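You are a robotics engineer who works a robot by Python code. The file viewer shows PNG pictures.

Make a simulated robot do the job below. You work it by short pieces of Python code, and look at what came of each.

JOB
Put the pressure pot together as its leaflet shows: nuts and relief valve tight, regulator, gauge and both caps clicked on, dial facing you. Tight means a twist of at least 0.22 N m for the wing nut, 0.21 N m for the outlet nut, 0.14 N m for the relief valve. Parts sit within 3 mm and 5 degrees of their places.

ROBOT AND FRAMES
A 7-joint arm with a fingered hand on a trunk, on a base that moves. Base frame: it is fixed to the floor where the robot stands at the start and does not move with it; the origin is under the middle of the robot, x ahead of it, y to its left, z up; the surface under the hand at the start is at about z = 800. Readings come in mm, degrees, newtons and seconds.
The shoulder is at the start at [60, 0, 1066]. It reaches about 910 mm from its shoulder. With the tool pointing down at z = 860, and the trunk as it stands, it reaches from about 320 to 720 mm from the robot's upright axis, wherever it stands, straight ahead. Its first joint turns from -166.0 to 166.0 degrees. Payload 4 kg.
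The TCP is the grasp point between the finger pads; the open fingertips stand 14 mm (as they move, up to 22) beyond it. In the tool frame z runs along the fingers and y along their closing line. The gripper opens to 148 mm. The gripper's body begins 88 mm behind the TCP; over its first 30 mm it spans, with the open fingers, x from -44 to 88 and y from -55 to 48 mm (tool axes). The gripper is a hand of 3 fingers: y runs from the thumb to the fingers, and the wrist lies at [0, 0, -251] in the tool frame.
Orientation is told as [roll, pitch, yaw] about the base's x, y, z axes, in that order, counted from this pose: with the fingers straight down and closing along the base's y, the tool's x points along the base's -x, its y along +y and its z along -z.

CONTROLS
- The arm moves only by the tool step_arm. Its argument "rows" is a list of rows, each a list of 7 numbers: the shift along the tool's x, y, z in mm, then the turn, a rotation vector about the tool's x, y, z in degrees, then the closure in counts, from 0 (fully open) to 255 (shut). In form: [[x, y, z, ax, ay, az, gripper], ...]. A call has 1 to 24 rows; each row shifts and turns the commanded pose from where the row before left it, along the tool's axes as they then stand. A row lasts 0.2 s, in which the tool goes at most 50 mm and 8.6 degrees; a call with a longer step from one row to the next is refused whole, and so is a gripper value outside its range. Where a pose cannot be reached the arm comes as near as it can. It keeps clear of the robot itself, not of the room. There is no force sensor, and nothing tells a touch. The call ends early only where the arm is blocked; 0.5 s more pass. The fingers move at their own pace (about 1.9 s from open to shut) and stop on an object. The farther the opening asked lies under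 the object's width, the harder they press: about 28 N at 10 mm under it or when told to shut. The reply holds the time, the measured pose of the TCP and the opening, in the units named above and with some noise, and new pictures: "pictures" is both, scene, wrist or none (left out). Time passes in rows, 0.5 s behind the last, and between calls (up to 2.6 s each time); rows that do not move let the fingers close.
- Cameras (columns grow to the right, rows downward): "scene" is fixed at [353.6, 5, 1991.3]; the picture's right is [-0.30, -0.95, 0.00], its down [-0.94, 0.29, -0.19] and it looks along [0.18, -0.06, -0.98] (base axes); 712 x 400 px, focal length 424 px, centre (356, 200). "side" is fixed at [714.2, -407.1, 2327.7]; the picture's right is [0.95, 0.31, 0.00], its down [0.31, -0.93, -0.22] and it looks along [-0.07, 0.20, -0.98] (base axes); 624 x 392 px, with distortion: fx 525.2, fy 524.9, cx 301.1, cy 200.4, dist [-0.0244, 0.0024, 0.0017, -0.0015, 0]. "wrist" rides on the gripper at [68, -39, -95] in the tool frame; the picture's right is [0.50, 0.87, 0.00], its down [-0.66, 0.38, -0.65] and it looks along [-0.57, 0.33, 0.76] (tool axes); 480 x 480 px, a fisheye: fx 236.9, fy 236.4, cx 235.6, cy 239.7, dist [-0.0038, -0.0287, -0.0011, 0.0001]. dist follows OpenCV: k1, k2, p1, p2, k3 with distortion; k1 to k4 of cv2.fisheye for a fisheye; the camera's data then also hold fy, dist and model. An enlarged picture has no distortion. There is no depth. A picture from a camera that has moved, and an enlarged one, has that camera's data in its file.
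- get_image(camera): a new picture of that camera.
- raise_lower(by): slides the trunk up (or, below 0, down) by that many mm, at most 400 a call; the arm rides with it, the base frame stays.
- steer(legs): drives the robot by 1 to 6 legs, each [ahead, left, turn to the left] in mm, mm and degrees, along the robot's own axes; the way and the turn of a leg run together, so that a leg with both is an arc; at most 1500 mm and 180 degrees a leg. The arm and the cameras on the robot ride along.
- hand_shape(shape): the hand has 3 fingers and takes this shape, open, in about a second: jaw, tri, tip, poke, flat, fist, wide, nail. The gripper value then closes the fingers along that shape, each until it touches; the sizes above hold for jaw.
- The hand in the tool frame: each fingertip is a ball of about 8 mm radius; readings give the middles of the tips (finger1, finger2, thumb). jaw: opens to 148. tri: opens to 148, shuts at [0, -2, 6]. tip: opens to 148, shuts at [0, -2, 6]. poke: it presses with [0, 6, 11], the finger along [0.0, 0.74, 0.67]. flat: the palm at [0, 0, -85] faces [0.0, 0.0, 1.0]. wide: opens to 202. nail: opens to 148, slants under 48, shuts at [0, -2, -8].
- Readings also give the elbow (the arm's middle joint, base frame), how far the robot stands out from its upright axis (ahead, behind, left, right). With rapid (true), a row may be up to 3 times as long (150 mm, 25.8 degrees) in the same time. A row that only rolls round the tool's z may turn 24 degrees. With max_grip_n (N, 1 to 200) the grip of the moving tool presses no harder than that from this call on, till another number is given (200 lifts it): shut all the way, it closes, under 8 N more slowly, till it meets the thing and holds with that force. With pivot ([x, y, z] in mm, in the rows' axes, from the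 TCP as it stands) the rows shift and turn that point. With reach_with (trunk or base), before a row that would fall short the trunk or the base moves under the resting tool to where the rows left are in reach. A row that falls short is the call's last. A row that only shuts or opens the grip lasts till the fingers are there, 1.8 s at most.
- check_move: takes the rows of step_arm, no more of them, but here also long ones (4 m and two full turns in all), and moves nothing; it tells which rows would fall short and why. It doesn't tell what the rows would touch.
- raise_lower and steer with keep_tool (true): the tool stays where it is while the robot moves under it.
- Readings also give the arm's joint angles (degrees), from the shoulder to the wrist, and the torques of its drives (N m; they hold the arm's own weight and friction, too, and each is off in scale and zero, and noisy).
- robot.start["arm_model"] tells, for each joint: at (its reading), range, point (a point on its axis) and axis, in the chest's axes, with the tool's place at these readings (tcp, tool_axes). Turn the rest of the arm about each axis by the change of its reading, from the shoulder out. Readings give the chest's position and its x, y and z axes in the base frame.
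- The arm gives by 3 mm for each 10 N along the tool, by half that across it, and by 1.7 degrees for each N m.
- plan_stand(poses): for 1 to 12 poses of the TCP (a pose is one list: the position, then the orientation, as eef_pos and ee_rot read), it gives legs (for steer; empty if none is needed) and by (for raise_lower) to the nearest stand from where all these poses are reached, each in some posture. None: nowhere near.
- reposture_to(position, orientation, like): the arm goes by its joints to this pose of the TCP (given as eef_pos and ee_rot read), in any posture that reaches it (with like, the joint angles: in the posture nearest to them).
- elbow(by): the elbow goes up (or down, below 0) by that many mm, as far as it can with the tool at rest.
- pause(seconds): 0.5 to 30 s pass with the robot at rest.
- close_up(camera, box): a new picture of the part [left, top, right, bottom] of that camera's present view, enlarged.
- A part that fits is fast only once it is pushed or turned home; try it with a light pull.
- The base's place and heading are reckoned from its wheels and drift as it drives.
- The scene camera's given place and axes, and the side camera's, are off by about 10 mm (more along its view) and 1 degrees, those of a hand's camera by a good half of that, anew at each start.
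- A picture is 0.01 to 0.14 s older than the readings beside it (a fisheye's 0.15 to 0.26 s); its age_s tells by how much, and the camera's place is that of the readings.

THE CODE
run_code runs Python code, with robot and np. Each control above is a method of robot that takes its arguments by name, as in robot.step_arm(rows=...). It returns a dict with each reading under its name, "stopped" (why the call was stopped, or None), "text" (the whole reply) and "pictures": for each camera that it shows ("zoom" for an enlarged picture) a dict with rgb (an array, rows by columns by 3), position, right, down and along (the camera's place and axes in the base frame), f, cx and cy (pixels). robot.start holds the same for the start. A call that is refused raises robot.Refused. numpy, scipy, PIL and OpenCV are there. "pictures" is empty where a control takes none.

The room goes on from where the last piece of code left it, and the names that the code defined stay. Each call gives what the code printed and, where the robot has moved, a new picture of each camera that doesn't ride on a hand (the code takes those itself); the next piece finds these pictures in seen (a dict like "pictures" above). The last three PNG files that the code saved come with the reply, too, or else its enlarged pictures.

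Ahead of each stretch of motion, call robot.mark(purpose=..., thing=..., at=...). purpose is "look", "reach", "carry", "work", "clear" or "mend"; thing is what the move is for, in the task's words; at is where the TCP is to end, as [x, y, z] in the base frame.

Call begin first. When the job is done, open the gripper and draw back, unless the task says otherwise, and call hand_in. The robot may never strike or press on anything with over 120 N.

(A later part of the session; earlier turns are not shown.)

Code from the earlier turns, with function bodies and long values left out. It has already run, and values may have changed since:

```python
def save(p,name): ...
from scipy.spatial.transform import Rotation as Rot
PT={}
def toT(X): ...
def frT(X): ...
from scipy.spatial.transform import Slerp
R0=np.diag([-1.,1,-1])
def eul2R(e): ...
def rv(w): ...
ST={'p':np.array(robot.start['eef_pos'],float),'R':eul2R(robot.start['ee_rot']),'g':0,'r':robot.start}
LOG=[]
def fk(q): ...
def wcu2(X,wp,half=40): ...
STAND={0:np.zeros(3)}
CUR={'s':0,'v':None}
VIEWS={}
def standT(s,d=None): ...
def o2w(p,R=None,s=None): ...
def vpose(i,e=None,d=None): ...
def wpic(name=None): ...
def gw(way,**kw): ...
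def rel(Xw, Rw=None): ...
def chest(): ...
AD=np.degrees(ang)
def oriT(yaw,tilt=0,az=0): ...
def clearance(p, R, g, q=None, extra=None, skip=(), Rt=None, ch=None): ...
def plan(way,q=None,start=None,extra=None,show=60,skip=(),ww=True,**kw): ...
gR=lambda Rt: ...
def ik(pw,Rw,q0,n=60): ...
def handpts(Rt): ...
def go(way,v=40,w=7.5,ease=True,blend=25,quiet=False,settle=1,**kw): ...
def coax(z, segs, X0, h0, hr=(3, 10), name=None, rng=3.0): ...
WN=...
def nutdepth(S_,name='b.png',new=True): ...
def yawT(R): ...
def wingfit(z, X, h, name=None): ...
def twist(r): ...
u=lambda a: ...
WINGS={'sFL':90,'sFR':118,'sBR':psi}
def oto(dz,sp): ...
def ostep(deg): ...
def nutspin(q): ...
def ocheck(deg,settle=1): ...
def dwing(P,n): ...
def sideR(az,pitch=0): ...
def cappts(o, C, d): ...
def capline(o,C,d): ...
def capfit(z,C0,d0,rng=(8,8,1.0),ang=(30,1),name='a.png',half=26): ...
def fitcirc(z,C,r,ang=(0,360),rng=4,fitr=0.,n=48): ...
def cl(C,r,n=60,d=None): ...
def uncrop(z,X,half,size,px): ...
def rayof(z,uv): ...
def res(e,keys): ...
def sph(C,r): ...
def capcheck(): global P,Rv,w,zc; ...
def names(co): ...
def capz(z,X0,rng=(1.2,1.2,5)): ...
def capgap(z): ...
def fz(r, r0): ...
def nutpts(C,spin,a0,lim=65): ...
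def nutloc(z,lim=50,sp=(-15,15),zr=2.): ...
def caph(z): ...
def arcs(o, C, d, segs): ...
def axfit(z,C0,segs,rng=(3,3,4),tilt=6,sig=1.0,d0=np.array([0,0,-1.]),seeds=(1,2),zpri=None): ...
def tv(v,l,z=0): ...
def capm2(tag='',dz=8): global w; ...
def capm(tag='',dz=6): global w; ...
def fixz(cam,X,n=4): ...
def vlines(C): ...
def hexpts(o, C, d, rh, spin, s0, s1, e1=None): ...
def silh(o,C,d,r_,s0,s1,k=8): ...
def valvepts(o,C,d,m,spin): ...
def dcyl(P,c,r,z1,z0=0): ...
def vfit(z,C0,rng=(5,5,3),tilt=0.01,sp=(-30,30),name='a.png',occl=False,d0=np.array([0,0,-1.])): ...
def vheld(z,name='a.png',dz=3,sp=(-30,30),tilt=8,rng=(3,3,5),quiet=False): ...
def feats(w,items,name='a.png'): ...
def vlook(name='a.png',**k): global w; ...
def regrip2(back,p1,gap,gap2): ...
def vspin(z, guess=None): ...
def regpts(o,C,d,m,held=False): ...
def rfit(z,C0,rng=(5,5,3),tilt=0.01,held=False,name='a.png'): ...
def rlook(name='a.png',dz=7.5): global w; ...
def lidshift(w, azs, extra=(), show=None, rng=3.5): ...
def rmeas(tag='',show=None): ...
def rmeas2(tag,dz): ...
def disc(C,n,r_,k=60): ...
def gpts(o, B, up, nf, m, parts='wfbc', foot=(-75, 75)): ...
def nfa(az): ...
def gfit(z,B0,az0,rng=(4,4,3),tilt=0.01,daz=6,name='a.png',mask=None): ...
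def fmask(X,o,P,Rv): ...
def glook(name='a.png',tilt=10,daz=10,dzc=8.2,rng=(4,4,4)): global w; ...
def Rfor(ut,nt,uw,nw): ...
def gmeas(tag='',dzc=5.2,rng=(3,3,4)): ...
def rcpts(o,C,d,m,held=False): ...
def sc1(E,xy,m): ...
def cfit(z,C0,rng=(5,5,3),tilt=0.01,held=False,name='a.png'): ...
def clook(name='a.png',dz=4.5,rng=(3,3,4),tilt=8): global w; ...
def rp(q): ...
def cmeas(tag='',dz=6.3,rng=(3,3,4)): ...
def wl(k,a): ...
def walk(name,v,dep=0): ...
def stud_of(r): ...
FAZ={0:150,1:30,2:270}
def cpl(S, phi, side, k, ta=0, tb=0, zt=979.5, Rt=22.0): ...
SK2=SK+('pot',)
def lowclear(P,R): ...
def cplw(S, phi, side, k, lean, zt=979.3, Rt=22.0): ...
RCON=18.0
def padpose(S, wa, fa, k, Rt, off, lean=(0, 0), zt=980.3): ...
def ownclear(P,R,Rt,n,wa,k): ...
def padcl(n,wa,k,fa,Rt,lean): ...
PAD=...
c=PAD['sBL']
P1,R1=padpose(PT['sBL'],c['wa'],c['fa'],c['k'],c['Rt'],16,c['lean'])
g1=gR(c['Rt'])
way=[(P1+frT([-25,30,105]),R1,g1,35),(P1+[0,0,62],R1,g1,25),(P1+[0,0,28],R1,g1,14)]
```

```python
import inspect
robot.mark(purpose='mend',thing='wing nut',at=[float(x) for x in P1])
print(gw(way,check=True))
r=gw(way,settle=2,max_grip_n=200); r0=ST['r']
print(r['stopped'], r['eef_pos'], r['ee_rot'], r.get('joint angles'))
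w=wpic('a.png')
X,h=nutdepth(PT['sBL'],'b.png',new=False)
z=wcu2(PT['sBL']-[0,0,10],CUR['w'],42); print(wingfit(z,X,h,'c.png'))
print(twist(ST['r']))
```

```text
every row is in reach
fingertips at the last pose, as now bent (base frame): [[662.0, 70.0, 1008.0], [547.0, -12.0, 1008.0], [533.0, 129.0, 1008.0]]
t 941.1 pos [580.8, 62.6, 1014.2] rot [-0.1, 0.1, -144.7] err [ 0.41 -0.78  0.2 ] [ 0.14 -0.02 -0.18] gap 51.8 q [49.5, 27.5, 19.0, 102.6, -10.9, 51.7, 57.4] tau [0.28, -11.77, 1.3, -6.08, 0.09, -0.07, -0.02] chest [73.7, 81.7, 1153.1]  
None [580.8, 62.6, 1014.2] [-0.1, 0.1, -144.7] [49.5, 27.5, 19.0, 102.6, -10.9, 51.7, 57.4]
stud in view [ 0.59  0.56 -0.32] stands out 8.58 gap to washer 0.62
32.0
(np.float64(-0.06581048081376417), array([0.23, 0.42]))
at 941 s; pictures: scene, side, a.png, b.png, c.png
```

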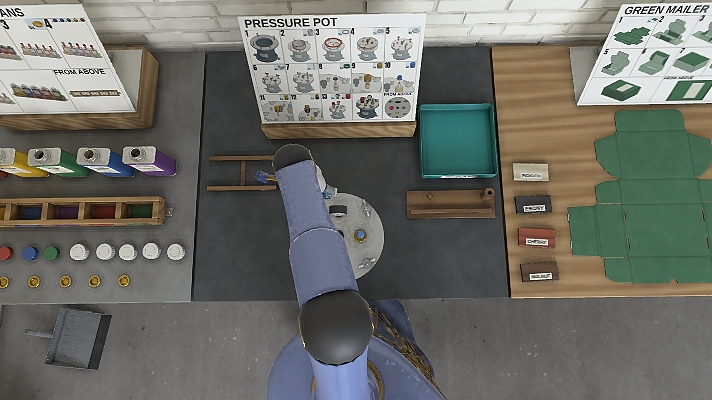

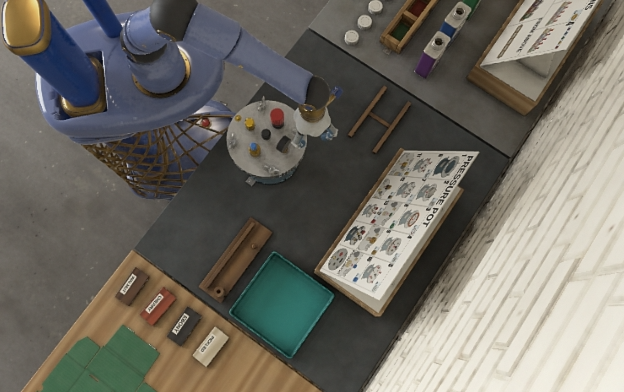

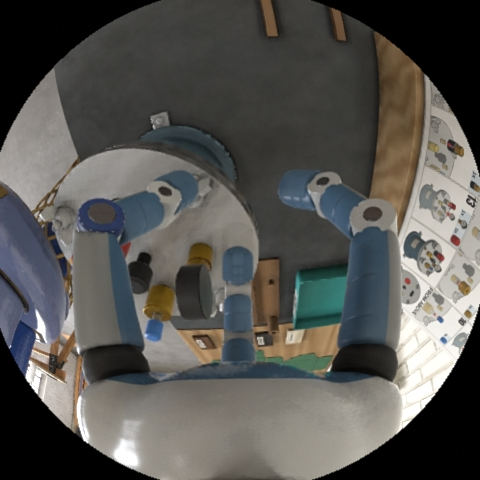

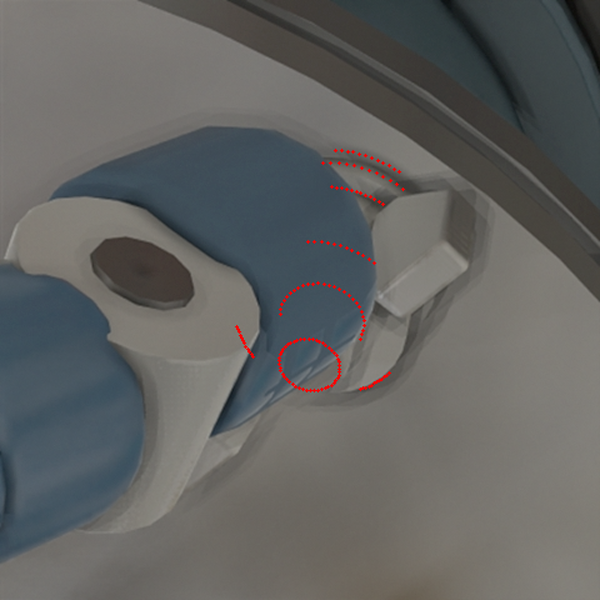

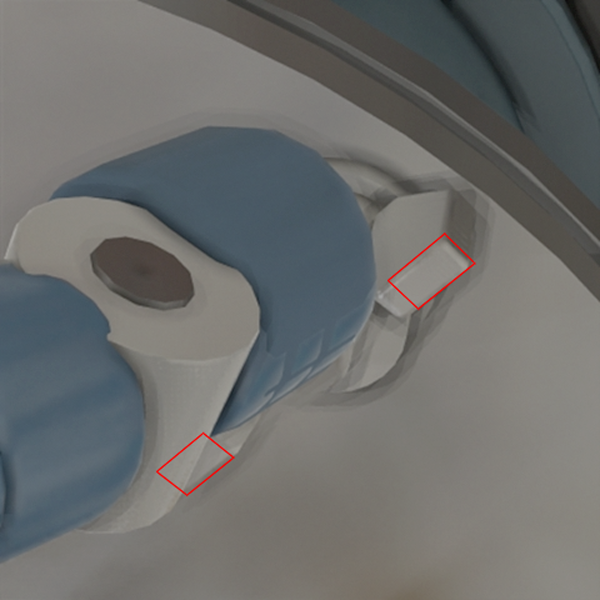

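```python
w=CUR['w']
s=lidshift(w,[0,20,45,70,95],show='a.png'); print(s.round(2), toT(s) if False else '')
print(WINGS, RCON, SK2)
print(vpose(CUR['v'])[0], ST['p'], o2w(ST['p']))
```

```text
[-0.13  1.25 -0.01] 
{'sFL': 106, 'sFR': 118, 'sBR': 17, 'sBL': 34} 18.0 ('wings', 'studs', 'table', 'wall', 'box', 'tent', 'cans', 'lbox', 'tray', 'stand', 'holder', 'mailer', 'sock', 'pot')
[ 589.34   54.84 1014.2 ] [ 580.39   63.38 1014.  ] [ 588.44   55.63 1014.  ]
at 941 s; pictures: a.png
```

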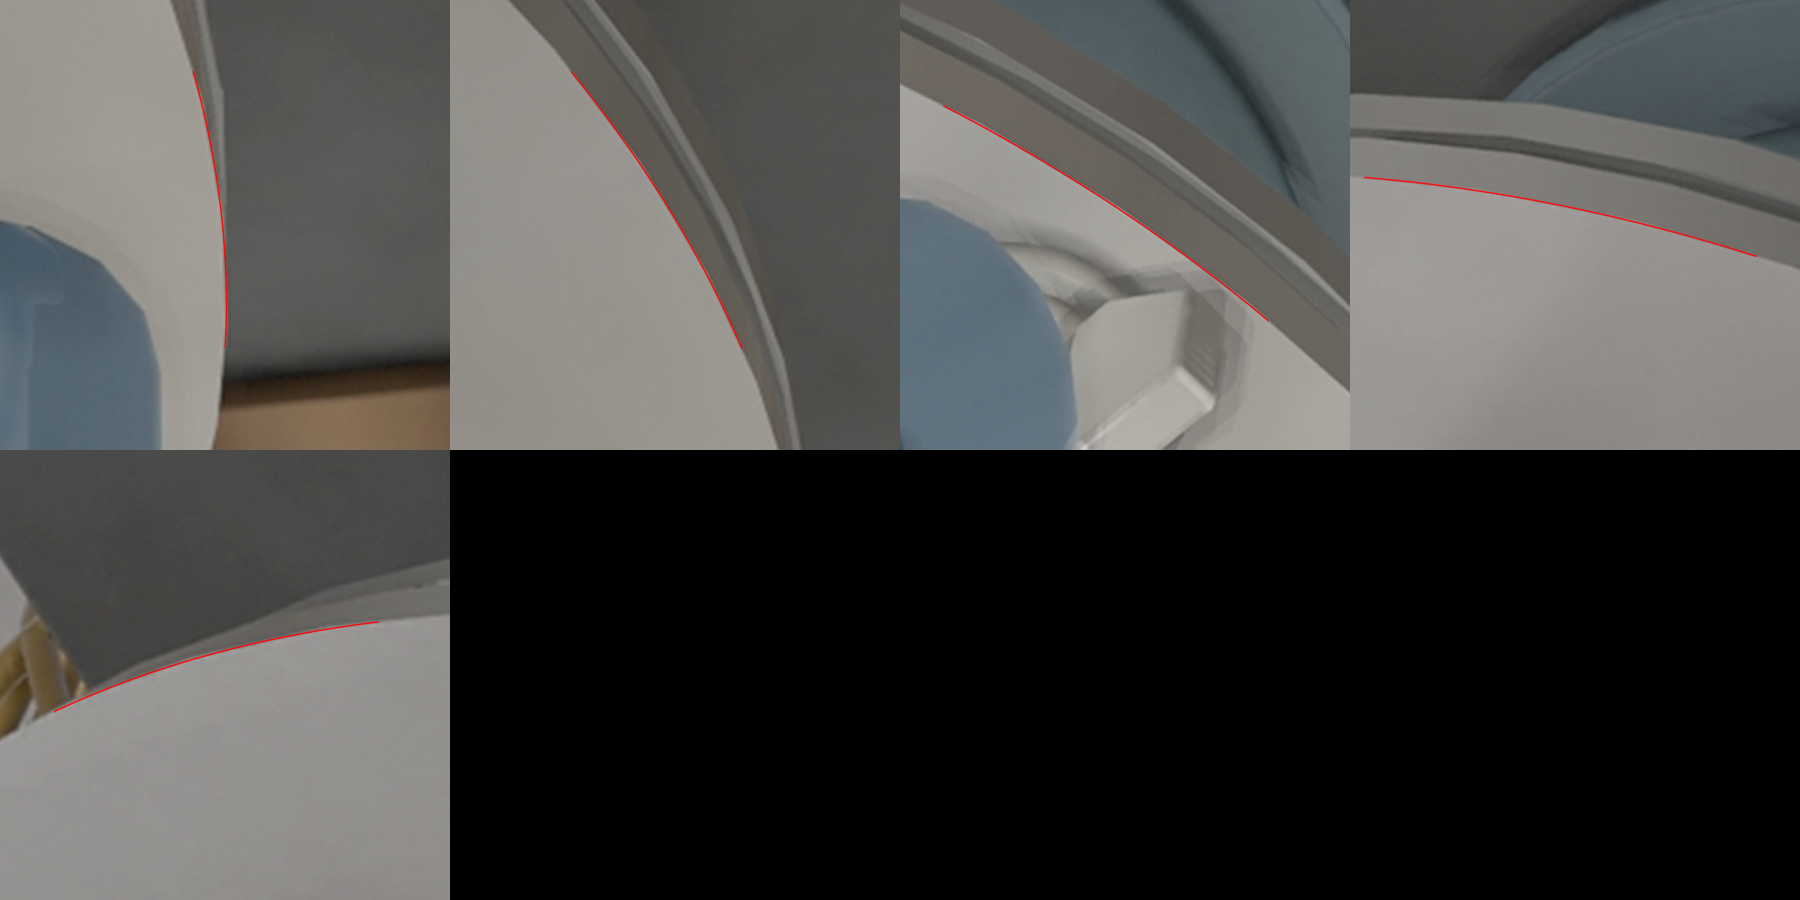

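```python
S=PT['sBL']+np.array([0.2,1.0,0]); pd=PAD['sBL']
def pp(wa,off,pd_=None,S_=None,dz=0):
    pd_=pd_ or pd; S_=S if S_ is None else S_
    P,R=padpose(S_,wa,pd_['fa'],pd_['k'],pd_['Rt'],off,pd_['lean']); return rel0(P+[0,0,dz]),R0
V0=CUR['v']; _P,_R=vpose(V0); _V=VIEWS[V0]; _Rz=standT(CUR['s'])[0]
rel0=lambda X,_P=_P,_V=_V,_Rz=_Rz:_V['cmd'][0]+_Rz.T@(np.array(X)-_P)
R0=ST['R'].copy(); AX=rel0(S)
p,R=pp(34,16); print(p,ST['p'])
robot.mark(purpose='mend',thing='wing nut',at=[float(x) for x in p])
r=go([(p,R,g1,14)],settle=2); rb=ST['r']; 
def avgtw(n=3):
    return twist(ST['r'])
t0_=twist(rb); print('base',t0_)
w=wpic(); z=wcu2(S-[0,0,10],CUR['w'],42); save(z,'a.png')
for off in (10,7):
    p,R=pp(34,off); r=go([(p,R,g1,5)],settle=1,quiet=True); t=twist(ST['r']); print(off,'twist',round(t[0]-t0_[0],3),'F',(t[1]-t0_[1]).round(1),'fz',fz(ST['r'],rb).round(1),'err',(np.array(r['eef_pos'])-p).round(1))
w=wpic(); z=wcu2(S-[0,0,10],CUR['w'],42); save(z,'b.png')
```

```text
[579.68  65.16 985.8 ] [ 580.39   63.38 1014.  ]
t 942.4 pos [580.4, 64.4, 985.4] rot [-0.2, 0.1, -144.6] err [ 0.72 -0.76 -0.4 ] [   0.05    0.29 -144.6 ] gap 51.4 q [48.3, 30.0, 17.9, 104.3, -11.9, 47.6, 58.6] tau [0.42, -12.28, 1.28, -5.68, 0.06, -0.08, -0.03] chest [73.7, 81.7, 1153.1]  
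base (np.float64(-0.02402070979159663), array([0.29, 0.37]))
10 twist -0.021 F [-0.5  0.5] fz [-1.5  0.   1.4] err [ 0.9 -0.6 -0.6]
7 twist -0.016 F [-0.2 -0.4] fz [-1.3  0.5  0.9] err [0.7 0.  0.5]
at 944 s; pictures: scene, side, a.png, b.png
```

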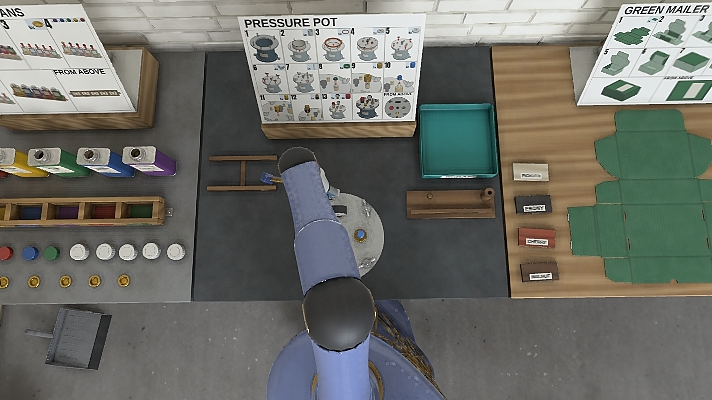

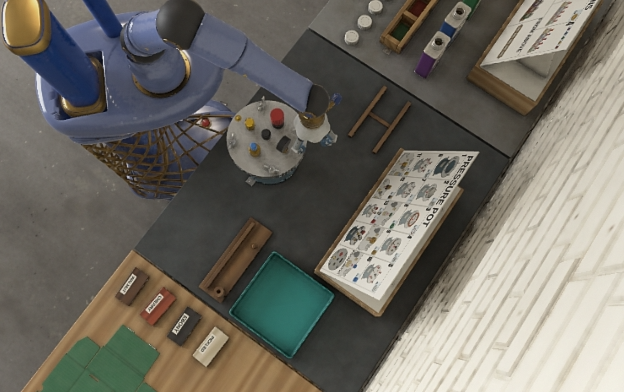

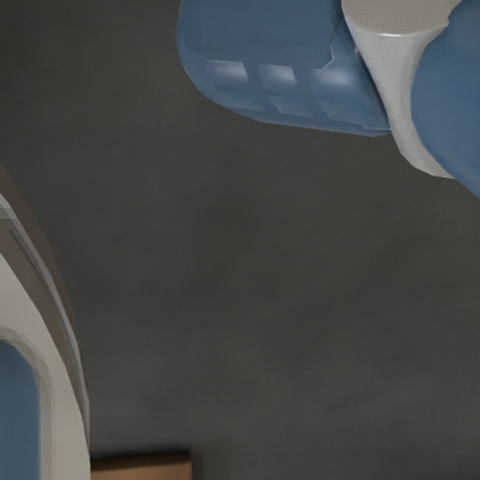

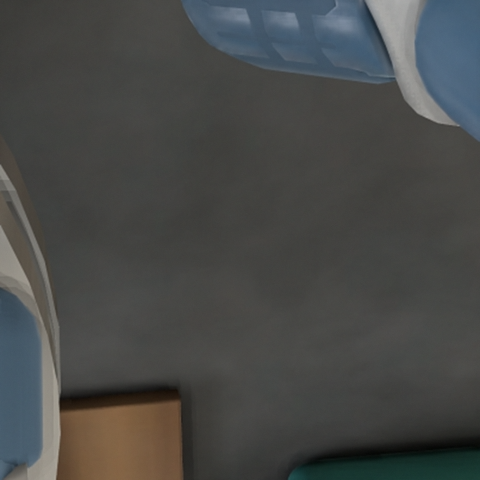

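```python
import types
def uses(name):
    out=[]
    for k,f in list(globals().items()):
        if isinstance(f,types.FunctionType):
            def names(c):
                s=set(c.co_names)
                for cc in c.co_consts:
                    if isinstance(cc,types.CodeType): s|=names(cc)
                return s
            if name in names(f.__code__): out.append(k)
    return out
for n in ['R0','S','pd','pp','V0','s','rb','t0_','_P','_R','_V']: print(n,uses(n))
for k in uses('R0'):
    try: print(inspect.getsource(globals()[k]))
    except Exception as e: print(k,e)
```

```text
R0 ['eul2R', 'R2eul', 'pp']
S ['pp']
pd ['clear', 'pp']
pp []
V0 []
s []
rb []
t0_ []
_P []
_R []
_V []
at 944 s; pictures: none, as the robot has not moved
```

```python
RCMD=ST['R'].copy(); R0=np.diag([-1.,1.,-1.])
print(np.degrees(Rot.from_matrix(eul2R(ST['r']['ee_rot'])@ST['R'].T).as_rotvec()))
print(uses('clear'))
PDc=PAD['sBL']; Sc=S.copy()
def pp(wa,off,dz=0):
    P,R=padpose(Sc,wa,PDc['fa'],PDc['k'],PDc['Rt'],off,PDc['lean']); return rel0(P+[0,0,dz]),RCMD
w=wpic('a.png'); z=wcu2(Sc-[0,0,10],CUR['w'],42); 
print(wingfit(z,Sc,8.6,'b.png'))
```

```text
[ 0.22  0.03 -0.18]
['bestst']
37.0
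at 944 s; pictures: a.png, b.png
```

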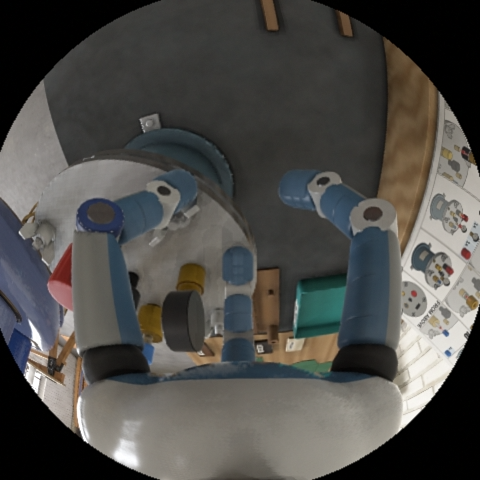

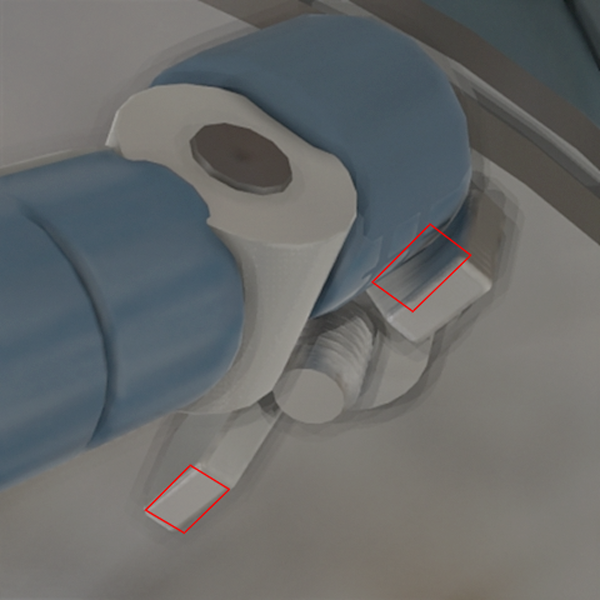

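```python
X,h=nutdepth(Sc,'a.png',new=False)
z=wcu2(Sc-[0,0,10],CUR['w'],42); print(wingfit(z,X,h,'b.png'))
z2=wcu2(Sc+frT(u(34)*15)-[0,0,5],CUR['w'],22); save(z2,'c.png')
print(ST['r'].get('fingertips'), [ (k,v) for k,v in ST['r'].items() if k not in('pictures','text')])
```

```text
stud in view [-0.13 -1.88 -0.49] stands out 9.25 gap to washer -0.05
32.0
[[28.3, 16.6, 6.6], [-29.5, 16.8, 5.9], [-0.2, -33.9, 6.0]] [('stopped', None), ('clock', 944.0), ('eef_pos', [583.1, 56.6, 986.3]), ('ee_rot', [-0.2, 0.1, -144.7]), ('finger_gap', 52.0), ('shape', 'jaw'), ('fingertips', [[28.3, 16.6, 6.6], [-29.5, 16.8, 5.9], [-0.2, -33.9, 6.0]]), ('joint angles', [50.2, 30.6, 19.2, 103.4, -12.8, 48.1, 58.3]), ('joint torques', [0.56, -11.94, 1.08, -6.29, -0.04, -0.03, -0.06]), ('elbow', [320.4, 45.9, 1426.0]), ("joints allow a turn about the tool's z of", [170.0, -270.0]), ('trunk travel left (down, up)', [-588.0, 2.0]), ('robot x, y, heading', [76.8, 78.3, 28.4]), ('stands out', [524.0, 310.0, 324.0, 317.0]), ('chest position', [73.6, 81.8, 1152.8]), ('chest axes', [[0.8789, 0.4769, -0.0001], [-0.4769, 0.8789, 0.0], [0.0, 0.0001, 1.0]])]
at 944 s; pictures: a.png, b.png, c.png
```

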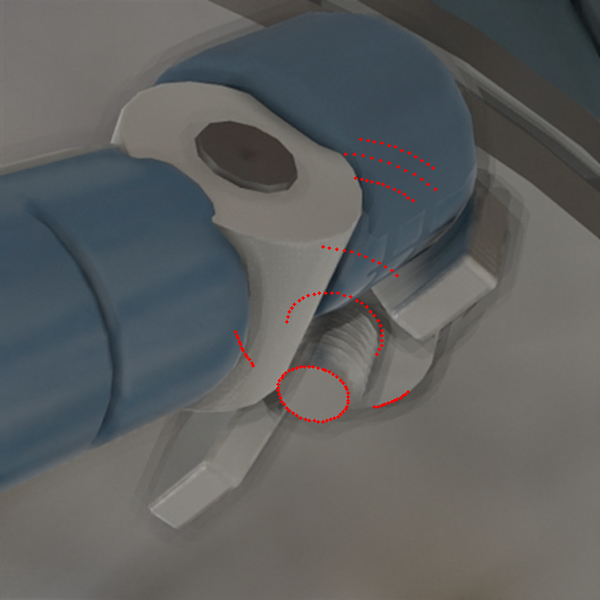

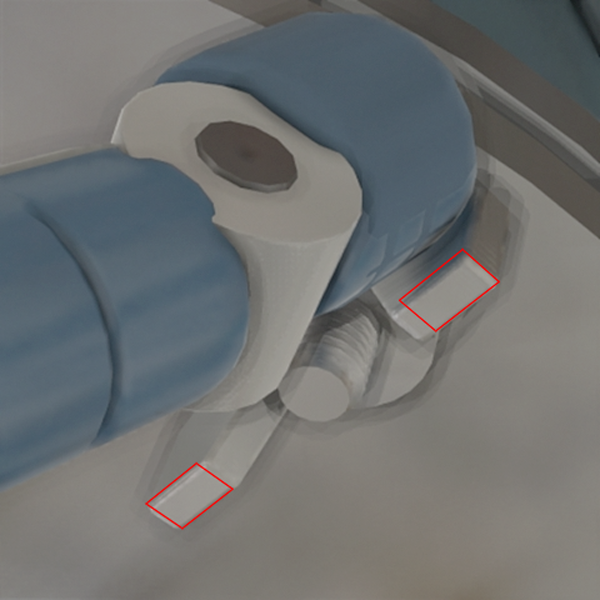

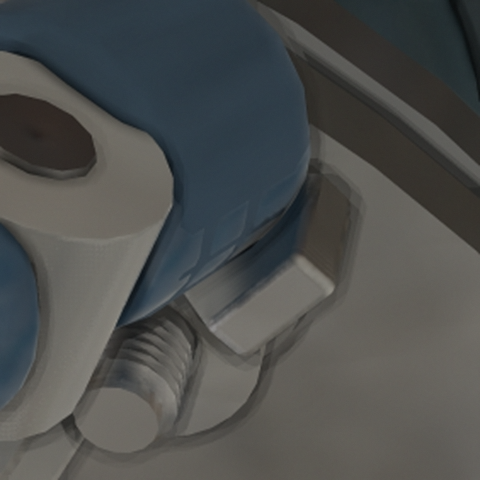

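```python
AX=rel(X); XC=X.copy()
dirp=tv(*u(32-90)[:2])
def pushstep(d,dirp,name=None,S_=None,base=None,settle=2):
    r=go([(ST['p']+dirp*d,ST['R'].copy(),ST['g'],4)],settle=settle,quiet=True); t=twist(ST['r'])
    Fw=fz(ST['r'],rb)
    print('twist',round(t[0]-t0_[0],3),'F',(t[1]-t0_[1]).round(1),'fz',Fw.round(1),'along',round(Fw@dirp,1),'err along',round((np.array(r['eef_pos'])-ST['p'])@dirp,1),'tips',r['fingertips'])
    return r
def wang(S_,name=None):
    wpic(); z=wcu2(S_-[0,0,10],CUR['w'],42); VIEWS[CUR['v']]['e']=np.array([0.5,0,0,0,0,0.]); z=wcu2(S_-[0,0,10],CUR['w'],42)
    X,h=coax(z,WN,S_,5,hr=(8.6,9.4)); a=wingfit(z,X,9.0,name); print('stud',(X-S_).round(1),'wing',a); return X,a
robot.mark(purpose='mend',thing='wing nut',at=[float(x) for x in ST['p']+dirp*12])
pushstep(3,dirp); X,a=wang(XC,'a.png')
pushstep(3,dirp); X,a=wang(XC,'b.png')
```

```text
twist 0.169 F [ 0.3 -4.9] fz [-1.1  3.6 -0.4] along -3.8 err along -0.0 tips [[28.3, 16.6, 6.6], [-29.5, 16.8, 5.9], [0.9, -35.9, 5.3]]
stud [-0.5  0.2 -1.6] wing 32.0
twist 0.258 F [ 1.9 -9.4] fz [-3.2  7.3  1.1] along -7.9 err along -2.2 tips [[28.3, 16.6, 6.6], [-29.5, 16.8, 5.9], [0.9, -35.9, 5.3]]
stud [-2.1 -0.6 -0.9] wing 31.0
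at 946 s; pictures: scene, side, a.png, b.png
```

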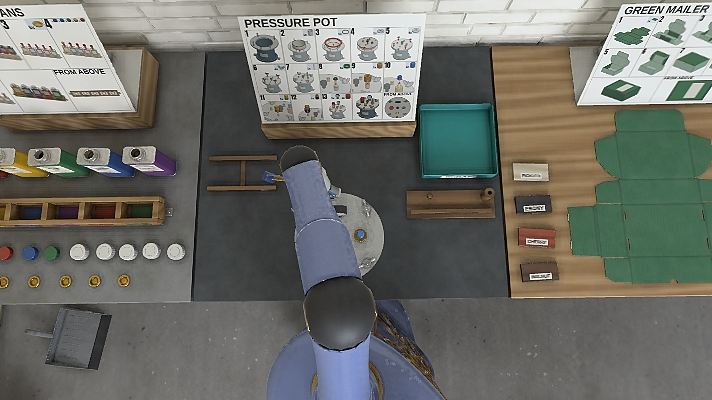

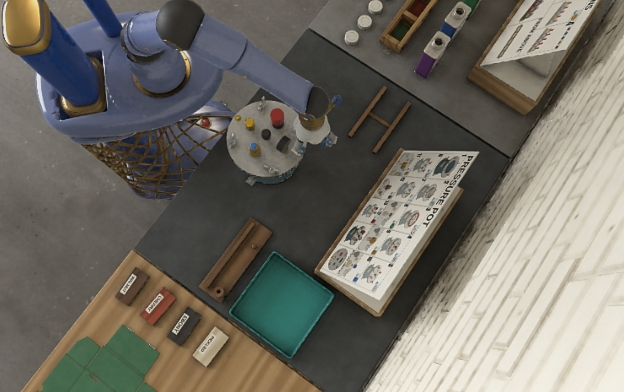

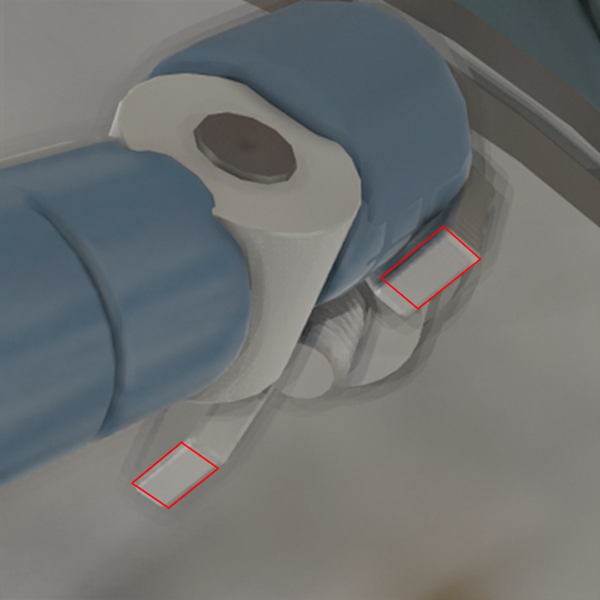

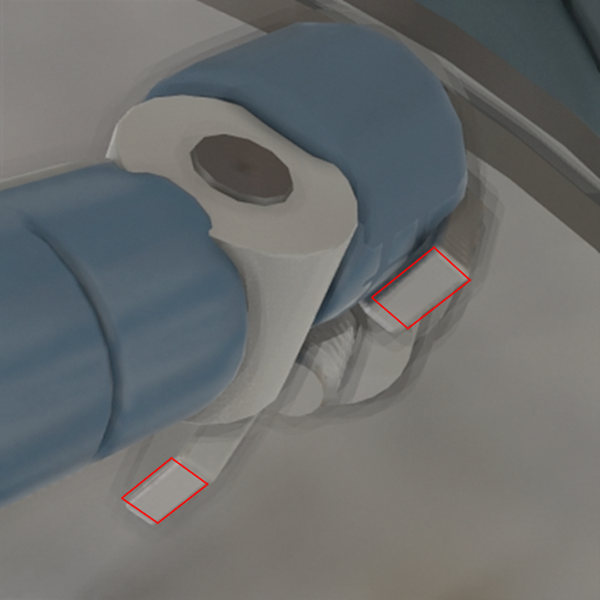

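```python
pushstep(3,dirp); X,a=wang(XC,'a.png')
pushstep(3,dirp); X,a=wang(XC,'b.png')
```

```text
twist 0.467 F [  3.4 -17.3] fz [-4.4 13.1  1.5] along -13.8 err along -4.4 tips [[28.3, 16.6, 6.6], [-29.5, 16.8, 5.9], [0.9, -35.9, 5.3]]
stud [-0.  1. -0.] wing 30.0
twist 0.597 F [  4.9 -23.5] fz [-6.4 18.6  1.8] along -19.7 err along -7.2 tips [[28.3, 16.6, 6.6], [-29.5, 16.8, 5.9], [0.9, -35.9, 5.3]]
stud [-0.4  0.7 -0.6] wing 30.0
at 949 s; pictures: scene, side, a.png, b.png
```

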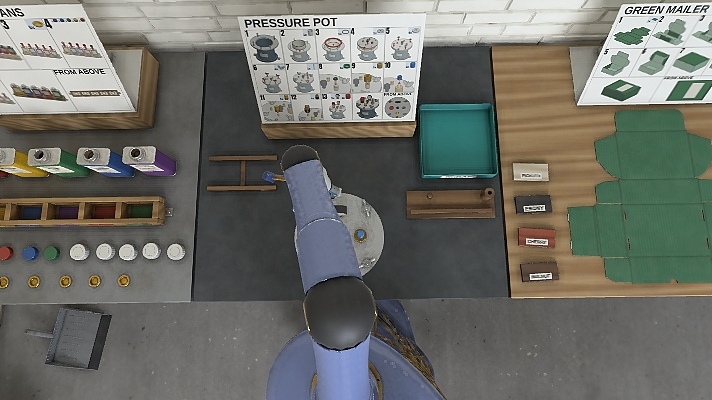

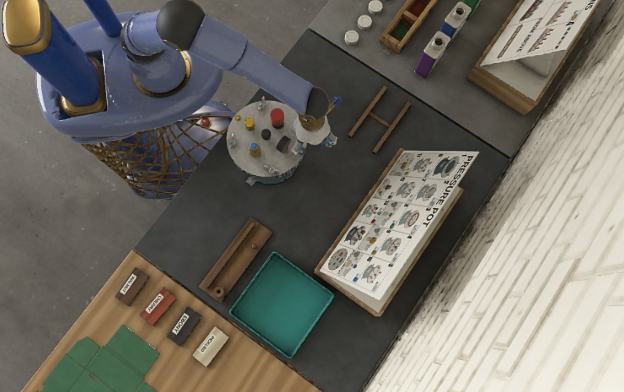

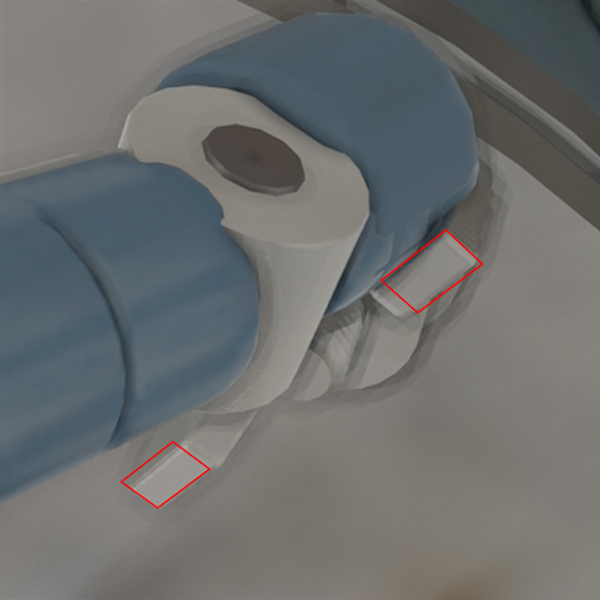

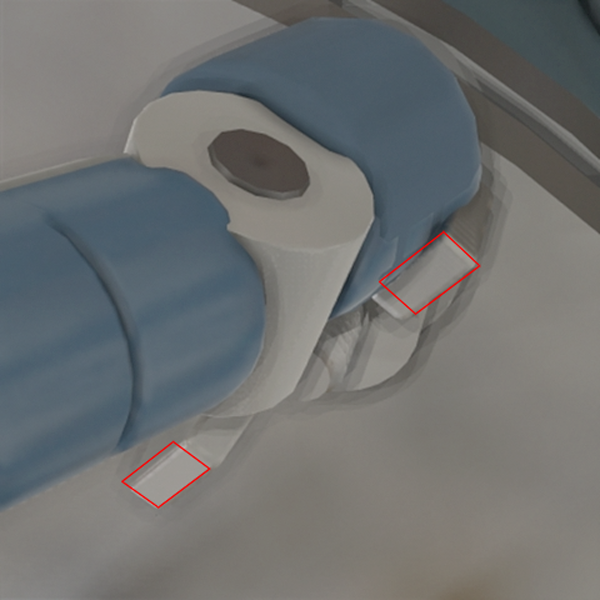

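```python
print('AD',AD)
q=np.array(ST['r']['joint angles']); p_,R_,_,_=fk(q); cp,cR=chest(); print('fk',cp+cR@p_,ST['r']['eef_pos'])
# old pictures kept?
for k,v in list(globals().items()):
    if isinstance(v,dict) and 'rgb' in v: print(k,np.asarray(v['rgb']).shape,v.get('view'),end=' | ')
print(len(VIEWS))
```

```text
AD 17.014025132429154
fk [584.03  50.18 985.34] [584.7, 52.2, 985.9]
MS (1680, 2100, 3) None | MD (2212, 2428, 3) None | S0 (400, 712, 3) None | D0 (392, 624, 3) None | W0 (480, 480, 3) 0 | v (480, 480, 3) 279 | Z (400, 712, 3) None | Z2 (388, 624, 3) None | w (480, 480, 3) 283 | RD2 (1155, 1280, 3) None | z (480, 480, 3) 283 | sd (388, 624, 3) None | pb (480, 480, 3) 7 | pz (480, 480, 3) 14 | PZ1 (480, 480, 3) 8 | N4V (480, 480, 3) 14 | zz (388, 624, 3) None | sdz (388, 624, 3) None | zs (400, 712, 3) None | c4 (388, 624, 3) None | zl (480, 480, 3) 102 | sl_ (388, 624, 3) None | zc (480, 480, 3) 212 | sc0 (400, 712, 3) None | zt_ (480, 480, 3) 117 | zr (480, 480, 3) 272 | zn (480, 480, 3) 114 | zp (480, 480, 3) 112 | zt1 (400, 712, 3) None | zg (480, 480, 3) 257 | zsc (400, 712, 3) None | z_ (400, 712, 3) None | z1 (480, 480, 3) 279 | z2 (480, 480, 3) 283 | za (400, 712, 3) None | zb (388, 624, 3) None | zc_ (480, 480, 3) 117 | zh (480, 480, 3) 117 | zm (400, 712, 3) None | zw (480, 480, 3) 183 | zt2 (480, 480, 3) 119 | zs2 (388, 624, 3) None | zs4 (388, 624, 3) None | zw4 (480, 480, 3) 119 | zw2 (480, 480, 3) 129 | zc1 (480, 480, 3) 210 | zc2 (480, 480, 3) 210 | w_over (480, 480, 3) 214 | z3 (480, 480, 3) 216 | z4 (480, 480, 3) 217 | z5 (480, 480, 3) 218 | z6 (480, 480, 3) 219 | z7 (480, 480, 3) 220 | zv (480, 480, 3) 241 | zf (480, 480, 3) 279 | zq (480, 480, 3) 279 | 288
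at 949 s; pictures: none, as the robot has not moved
```

```python
print(LOG[0].keys())
def standof(e):
    best=None
    return e['robot x, y, heading']
prev=None
for i,e in enumerate(LOG):
    hd=tuple(np.round(e['robot x, y, heading'],0))
    if prev is None or np.abs(np.array(hd)-prev).max()>8: print('stand change',i,e['clock'],hd); prev=np.array(hd)
for i,e in enumerate(LOG):
    if abs(e['joint torques'][6])>0.25 and e['clock']<700:
        print(i,e['clock'],e['eef_pos'],e['ee_rot'],e['joint torques'][4:],e['shape'],e['finger_gap'])
```

```text
dict_keys(['stopped', 'clock', 'eef_pos', 'ee_rot', 'finger_gap', 'shape', 'fingertips', 'joint angles', 'joint torques', 'elbow', 'trunk travel left (down, up)', 'robot x, y, heading', 'stands out', 'chest position', 'chest axes'])
stand change 0 1.6 (np.float64(1.0), np.float64(-1.0), np.float64(-0.0))
stand change 2 5.9 (np.float64(158.0), np.float64(216.0), np.float64(28.0))
stand change 3 7.5 (np.float64(261.0), np.float64(196.0), np.float64(28.0))
stand change 55 97.4 (np.float64(78.0), np.float64(74.0), np.float64(28.0))
stand change 181 344.8 (np.float64(10.0), np.float64(-691.0), np.float64(-16.0))
stand change 182 345.9 (np.float64(64.0), np.float64(-710.0), np.float64(-16.0))
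stand change 183 347.2 (np.float64(118.0), np.float64(-723.0), np.float64(-16.0))
stand change 200 385.3 (np.float64(122.0), np.float64(-708.0), np.float64(-16.0))
stand change 213 412.2 (np.float64(124.0), np.float64(-695.0), np.float64(-16.0))
stand change 254 498.2 (np.float64(-106.0), np.float64(-660.0), np.float64(-16.0))
stand change 255 504.3 (np.float64(77.0), np.float64(79.0), np.float64(28.0))
150 267.7 [437.5, 103.9, 985.2] [-0.1, 0.0, -1.9] [0.41, 1.2, 0.29] jaw 28.4
153 271.0 [439.4, 98.9, 986.1] [-0.2, 0.1, -24.7] [0.83, 1.19, 0.3] jaw 26.8
154 272.0 [439.7, 95.7, 984.1] [-0.2, 0.3, -34.5] [1.11, 1.52, 0.42] jaw 29.5
155 272.7 [439.5, 95.6, 984.2] [0.0, 0.2, -34.4] [0.96, 1.37, 0.48] jaw 28.9
176 332.4 [397.2, -26.5, 985.8] [0.2, -0.2, 108.2] [1.81, -0.37, 0.31] jaw 27.9
177 333.3 [398.1, -28.7, 986.0] [0.0, -0.1, 98.5] [1.86, -0.56, 0.49] jaw 28.8
178 334.0 [398.1, -28.7, 986.3] [0.1, -0.1, 98.6] [1.91, -0.64, 0.55] jaw 27.8
283 564.6 [511.1, -66.8, 983.0] [0.1, -0.1, 12.0] [-0.46, 0.2, 0.29] jaw 28.7
284 565.6 [511.0, -68.7, 983.8] [0.1, 0.3, 2.2] [-0.6, 0.64, 0.43] jaw 28.2
285 566.5 [510.9, -69.1, 983.3] [0.1, 0.4, 2.4] [-0.29, 0.73, 0.44] jaw 29.3
315 633.7 [545.5, 79.6, 983.4] [-0.1, -0.2, -38.9] [0.72, 0.12, 0.34] jaw 28.0
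316 634.6 [547.5, 79.6, 983.6] [0.2, 0.0, -46.8] [0.9, 0.4, 0.37] jaw 28.0
320 642.4 [413.8, 113.5, 985.3] [-0.3, -0.1, 19.5] [1.21, -2.11, 0.45] jaw 28.0
at 949 s; pictures: none, as the robot has not moved
```

```python
for i,n,st in ((155,'sFL',None),(178,'sFR',None),(285,'sBR',3),(316,'sBL',3),(320,'sFL',3)):
    e=LOG[i]; Rr=eul2R(e['ee_rot']); T=np.array(e['eef_pos'])+np.array(e['fingertips'])@Rr.T
    for s_ in ([st] if st else [k for k in STAND if k in (1,2,3)]):
        Rz,t=standT(s_); Tw=T@Rz.T+t; d=toT(Tw-PT[n]); rr=np.hypot(d[:,0],d[:,1]); az=np.degrees(np.arctan2(d[:,1],d[:,0]))%360
        best=max(((a,b) for a in range(3) for b in range(a)),key=lambda ab:-np.linalg.norm(d[ab[0],:2]+d[ab[1],:2]))
        dd=d[best[0]]-d[best[1]]; L=np.hypot(*dd[:2])/2; a_=np.degrees(np.arctan2(dd[1],dd[0]))%180
        print(i,n,s_,'r',rr.round(1),'az',az.round(0),'z',Tw[:,2].round(0),'pair',best,'half',round(L,1),'line',round(a_,1),'wing(table) if ball is 10 / 7 / 5 mm behind',[round((a_-np.degrees(np.arcsin(o/L)))%180,1) for o in (10,7,5)])
e=ST['r']; Rr=eul2R(e['ee_rot']); T=np.array(e['eef_pos'])+np.array(e['fingertips'])@Rr.T; Rz,t=standT(3); d=toT(T[2]@Rz.T+t-XC); print('now: along wing',d@u(30),'behind',d@u(120))
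```

```text
155 sFL 1 r [17.7 32.4 21.8] az [112.   6. 282.] z [979. 978. 979.] pair (2, 0) half 19.6 line 106.4 wing(table) if ball is 10 / 7 / 5 mm behind [np.float64(75.7), np.float64(85.5), np.float64(91.6)]
155 sFL 2 r [19.6 33.8 19.6] az [106.  10. 286.] z [979. 978. 979.] pair (2, 0) half 19.6 line 106.3 wing(table) if ball is 10 / 7 / 5 mm behind [np.float64(75.7), np.float64(85.4), np.float64(91.6)]
155 sFL 3 r [19.9 34.4 19.4] az [105.  11. 288.] z [979. 978. 979.] pair (2, 0) half 19.6 line 106.2 wing(table) if ball is 10 / 7 / 5 mm behind [np.float64(75.6), np.float64(85.4), np.float64(91.5)]
178 sFR 1 r [23.1 18.8 29.7] az [307. 148.  21.] z [981. 980. 980.] pair (1, 0) half 20.6 line 136.5 wing(table) if ball is 10 / 7 / 5 mm behind [np.float64(107.4), np.float64(116.6), np.float64(122.4)]
178 sFR 2 r [21.9 19.4 31.6] az [313. 140.  24.] z [981. 980. 980.] pair (1, 0) half 20.6 line 136.4 wing(table) if ball is 10 / 7 / 5 mm behind [np.float64(107.4), np.float64(116.5), np.float64(122.4)]
178 sFR 3 r [21.8 19.4 32. ] az [314. 139.  25.] z [981. 980. 980.] pair (1, 0) half 20.6 line 136.3 wing(table) if ball is 10 / 7 / 5 mm behind [np.float64(107.3), np.float64(116.5), np.float64(122.3)]
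285 sBR 3 r [25.4 20.  21.5] az [176.  56. 281.] z [978. 977. 977.] pair (2, 1) half 19.2 line 79.1 wing(table) if ball is 10 / 7 / 5 mm behind [np.float64(47.6), np.float64(57.7), np.float64(64.0)]
316 sBL 3 r [44.4 22.2 24.4] az [122.  67. 185.] z [978. 978. 978.] pair (2, 1) half 19.9 line 34.4 wing(table) if ball is 10 / 7 / 5 mm behind [np.float64(4.3), np.float64(13.9), np.float64(19.9)]
320 sFL 3 r [40.2 34.4  9.5] az [167. 116. 261.] z [979. 980. 979.] pair (2, 1) half 21.2 line 108.4 wing(table) if ball is 10 / 7 / 5 mm behind [np.float64(80.3), np.float64(89.1), np.float64(94.8)]
now: along wing 15.886862301604207 behind 21.974206282768975
at 949 s; pictures: none, as the robot has not moved
```

```python
print(CUR['s'],STAND)
for i,n,s_ in ((155,'sFL',2),(178,'sFR',2),(285,'sBR',CUR['s']),(316,'sBL',CUR['s']),(320,'sFL',CUR['s'])):
    e=LOG[i]; Rr=eul2R(e['ee_rot']); T=np.array(e['eef_pos'])+np.array(e['fingertips'])@Rr.T
    Rz,t=standT(s_); Tw=T@Rz.T+t; d=toT(Tw-PT[n]); rr=np.hypot(d[:,0],d[:,1]); az=np.degrees(np.arctan2(d[:,1],d[:,0]))%360
    best=max(((a,b) for a in range(3) for b in range(a)),key=lambda ab:-np.linalg.norm(d[ab[0],:2]+d[ab[1],:2]))
    dd=d[best[0]]-d[best[1]]; L=np.hypot(*dd[:2])/2; a_=np.degrees(np.arctan2(dd[1],dd[0]))%180
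    print(i,n,s_,'r',rr.round(1),'az',az.round(0),'z',Tw[:,2].round(0),'pair',best,'half',round(L,1),'line',round(a_,1),'wing(table) if ball is 10 / 7 / 5 mm behind',[round(float((a_-np.degrees(np.arcsin(o/L)))%180),1) for o in (10,7,5)])
e=ST['r']; Rr=eul2R(e['ee_rot']); T=np.array(e['eef_pos'])+np.array(e['fingertips'])@Rr.T; Rz,t=standT(CUR['s']); d=toT(T[2]@Rz.T+t-XC); print('now: along wing',d@u(30),'behind',d@u(120))
for i in range(313,330): e=LOG[i]; print(i,e['clock'],e['eef_pos'],e['ee_rot'],e['joint torques'][4:],e['fingertips'])
```

```text
9 {0: array([0., 0., 0.]), 1: array([-0.99,  0.23,  0.38]), 2: array([1.  , 3.09, 0.33]), 3: array([2.28, 2.67, 0.26]), 4: array([ 0.24, -2.38, -1.29]), 5: array([-0.2 , -3.6 , -1.29]), 6: array([-0.44, -2.18, -0.83]), 7: array([-3.11, -3.61, -0.83]), 8: array([-2.05, -4.08, -0.83]), 9: array([ 8.2 , -3.4 , -0.49])}
155 sFL 2 r [19.6 33.8 19.6] az [106.  10. 286.] z [979. 978. 979.] pair (2, 0) half 19.6 line 106.3 wing(table) if ball is 10 / 7 / 5 mm behind [75.7, 85.4, 91.6]
178 sFR 2 r [21.9 19.4 31.6] az [313. 140.  24.] z [981. 980. 980.] pair (1, 0) half 20.6 line 136.4 wing(table) if ball is 10 / 7 / 5 mm behind [107.4, 116.5, 122.4]
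285 sBR 9 r [19.7 19.8 33.2] az [204.  18. 289.] z [978. 977. 977.] pair (1, 0) half 19.7 line 21.1 wing(table) if ball is 10 / 7 / 5 mm behind [170.6, 0.3, 6.4]
316 sBL 9 r [31.2 20.6 19.4] az [117.  30. 218.] z [978. 978. 978.] pair (2, 1) half 19.9 line 33.7 wing(table) if ball is 10 / 7 / 5 mm behind [3.5, 13.1, 19.1]
320 sFL 9 r [30.1 23.4 19.2] az [178. 104. 293.] z [979. 980. 979.] pair (2, 1) half 21.2 line 107.6 wing(table) if ball is 10 / 7 / 5 mm behind [79.5, 88.4, 94.0]
now: along wing 18.8949864014066 behind 8.43498149774782
313 631.9 [541.6, 76.9, 981.8] [0.3, 0.2, -14.4] [0.48, -0.23, 0.11] [[18.9, 11.2, 5.9], [-18.0, 11.5, 6.3], [0.3, -23.4, 6.5]]
314 632.8 [544.1, 78.0, 984.5] [0.0, 0.0, -29.3] [1.01, -0.09, 0.24] [[18.9, 11.2, 5.9], [-17.5, 12.1, 5.4], [0.1, -23.9, 6.6]]
315 633.7 [545.5, 79.6, 983.4] [-0.1, -0.2, -38.9] [0.72, 0.12, 0.34] [[18.9, 11.2, 5.9], [-17.5, 12.1, 5.4], [0.0, -23.7, 5.9]]
316 634.6 [547.5, 79.6, 983.6] [0.2, 0.0, -46.8] [0.9, 0.4, 0.37] [[18.9, 11.2, 5.9], [-17.5, 12.1, 5.4], [0.0, -23.7, 5.9]]
317 638.6 [410.4, 102.3, 1014.4] [0.4, -0.1, 58.3] [-0.04, 0.01, 0.01] [[18.9, 11.2, 5.9], [-19.4, 11.1, 6.5], [-0.1, -22.4, 5.1]]
318 640.2 [412.6, 104.7, 985.5] [-0.1, 0.0, 58.4] [-0.15, 0.06, 0.0] [[18.9, 11.2, 5.9], [-19.4, 11.1, 6.5], [-0.1, -22.4, 5.1]]
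319 641.5 [410.7, 111.4, 985.8] [-0.3, -0.1, 30.5] [-0.01, -0.85, 0.1] [[18.9, 11.2, 5.9], [-16.7, 13.7, 5.9], [0.0, -24.4, 6.2]]
320 642.4 [413.8, 113.5, 985.3] [-0.3, -0.1, 19.5] [1.21, -2.11, 0.45] [[18.9, 11.2, 5.9], [-13.8, 14.4, 5.5], [-0.4, -25.9, 6.4]]
321 647.4 [469.1, -404.4, 1025.7] [0.1, 0.1, 43.1] [-0.06, 0.0, -0.05] [[18.9, 11.2, 5.9], [-19.6, 11.6, 6.6], [-0.4, -21.9, 6.2]]
322 648.7 [473.5, -400.9, 993.6] [0.1, 0.1, 43.7] [-0.04, 0.11, 0.0] [[18.9, 11.2, 5.9], [-19.6, 11.6, 6.6], [-0.4, -21.9, 6.2]]
323 650.0 [473.5, -401.1, 993.2] [0.1, 0.1, 43.8] [-0.06, 0.1, -0.01] [[8.7, 5.0, 6.0], [-9.4, 5.5, 6.2], [-0.2, -8.4, 6.2]]
324 654.9 [450.2, -23.9, 1184.0] [0.3, -0.2, 43.7] [0.02, 0.0, -0.07] [[7.4, 5.0, 5.8], [-9.7, 5.6, 4.6], [0.1, -8.9, 5.1]]
325 656.8 [448.1, -25.2, 1169.1] [0.4, -0.7, 43.7] [-0.02, 0.03, -0.01] [[8.1, 4.5, 5.3], [-10.1, 5.0, 5.7], [0.1, -8.9, 5.1]]
326 657.9 [446.8, -23.5, 1170.3] [0.4, -0.7, 43.7] [0.0, -0.01, -0.04] [[8.1, 4.5, 5.3], [-10.1, 5.0, 5.7], [0.1, -8.9, 5.1]]
327 659.6 [446.1, -22.4, 1158.5] [0.4, -0.7, 43.7] [-0.01, 0.08, -0.02] [[7.1, 4.2, 4.9], [-9.4, 4.2, 4.8], [0.1, -8.0, 4.3]]
328 670.7 [449.2, -23.4, 1033.4] [0.4, -0.7, 43.7] [0.01, 0.1, -0.01] [[7.1, 4.2, 4.9], [-8.3, 3.7, 4.2], [0.1, -8.0, 4.3]]
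329 672.2 [451.0, -23.0, 1008.4] [0.4, -0.7, 43.8] [0.1, -0.01, -0.05] [[7.1, 4.2, 4.9], [-8.3, 3.7, 4.2], [0.1, -8.0, 4.3]]
at 949 s; pictures: none, as the robot has not moved
```

```python
print(FAZ)
for phi in (77,67,57,47,37,27,20):
    P_,R_=cplw(PT['sBR'],phi,-1,1,(6,-10)); c=clearance(P_,R_,gR(22),skip=SK2); print(phi,toT(P_).round(1),round(yawT(R_),1),sorted((v[0],k,v[1]) for k,v in c.items())[:3],round(float(lowclear(P_,R_)),1))
print(yawT(R1))
```

```text
{0: 150, 1: 30, 2: 270}
77 [524.8  86.7 983.3] -43.2 [(5.1, 'gaug', 'f1link'), (47.6, 'on', 'thlink'), (50.0, 'cap', 'cam')] 6.9
67 [524.1  84.9 983.1] -53.4 [(6.9, 'gaug', 'f1link'), (43.9, 'on', 'thlink'), (50.9, 'cap', 'cam')] 7.4
57 [523.2  83.2 982.9] -63.6 [(12.1, 'gaug', 'f1link'), (38.8, 'on', 'thlink'), (45.0, 'cap', 'thlink')] 8.0
47 [522.1  81.7 982.7] -73.8 [(18.3, 'gaug', 'f1link'), (33.3, 'on', 'thlink'), (37.6, 'cap', 'thlink')] 8.6
37 [520.6  80.4 982.7] -83.9 [(24.6, 'gaug', 'f1link'), (28.3, 'on', 'thlink'), (29.2, 'cap', 'thlink')] 9.3
27 [519.   79.4 982.7] -94.1 [(21.4, 'cap', 'thlink'), (24.1, 'on', 'thlink'), (26.1, 'tube', 'thlink')] 9.4
20 [517.8  78.9 982.7] -101.1 [(16.8, 'cap', 'thlink'), (21.8, 'on', 'thlink'), (21.9, 'tube', 'thlink')] 9.0
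-128.49488357925753
at 949 s; pictures: none, as the robot has not moved
```

```python
WINGS['sBL']=31
pb_,Rb_=o2w(ST['p']-dirp*20,ST['R'])
P2,R2=cplw(PT['sBR'],67,-1,1,(6,-10)); g2=gR(22)
Rm=Slerp([0,1],Rot.from_matrix(np.array([Rb_,R2])))
way=[(pb_,Rb_,g1,8),(pb_+[0,0,22],Rb_,g1,14),(pb_+[0,0,70]+frT([8,-10,0]),Rm(0.15).as_matrix(),g2,30),(P2+[0,0,72]+frT([14,10,0]),Rm(0.9).as_matrix(),g2,35),(P2+[0,0,28],R2,g2,18)]
ps,Q=plan(way,show=30,blend=12); print(gw(way,check=True))
for i in range(0,8): 
    p_,R_=o2w(ps[i][0],ps[i][1]); print(i,toT(p_).round(1),clearance(p_,R_,ps[i][2])['wings'])
for dz in (28,20,12,6,0): print(dz,sorted((v[0],k,v[1]) for k,v in clearance(P2+[0,0,dz],R2,g2,skip=('pot',)).items())[:4])
```

```text
rows 17 q end [ 69.  29.  15. 101.   2.  59. -49.] qmin [ 46.  23.  14.  97. -12.  48. -49.] qmax [ 69.  31.  18. 104.   2.  64.  57.] {'pot': (10.5, 'f2tip', 0), 'studs': (4.7, 'thlink', 0), 'wings': (-8.4, 'thtip', 0), 'gaug': (15.1, 'thtip', 9)}
every row is in reach
fingertips at the last pose, as now bent (base frame): [[525.0, -32.0, 1011.0], [545.0, -85.0, 1000.0], [485.0, -77.0, 1004.0]]
0 [554.5 212.6 985.8] (-8.4, 'thtip')
1 [550.3 219.4 985.8] (-0.4, 'thtip')
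2 [546.4 225.6 986.9] (6.9, 'thtip')
3 [546.  226.2 999.6] (9.1, 'thtip')
4 [ 548.   223.7 1019.6] (20.7, 'thtip')
5 [ 552.7  217.7 1048.3] (48.1, 'thtip')
6 [ 552.4  204.3 1055.7] (57.6, 'thtip')
7 [ 550.4  188.4 1055.6] (62.5, 'thtip')
28 [(13.8, 'wings', 'thtip'), (16.3, 'studs', 'thtip'), (18.4, 'gaug', 'f1link'), (45.7, 'on', 'thtip')]
20 [(7.8, 'wings', 'thtip'), (10.7, 'studs', 'thtip'), (15.1, 'gaug', 'f1link'), (44.4, 'on', 'thlink')]
12 [(4.3, 'wings', 'thtip'), (7.2, 'studs', 'thtip'), (11.8, 'gaug', 'f1link'), (44.0, 'on', 'thlink')]
6 [(3.7, 'wings', 'thtip'), (6.9, 'studs', 'thtip'), (9.1, 'gaug', 'f1link'), (43.9, 'on', 'thlink')]
0 [(1.9, 'wings', 'thtip'), (6.9, 'gaug', 'f1link'), (6.9, 'studs', 'thtip'), (43.9, 'on', 'thlink')]
at 949 s; pictures: scene, side
```

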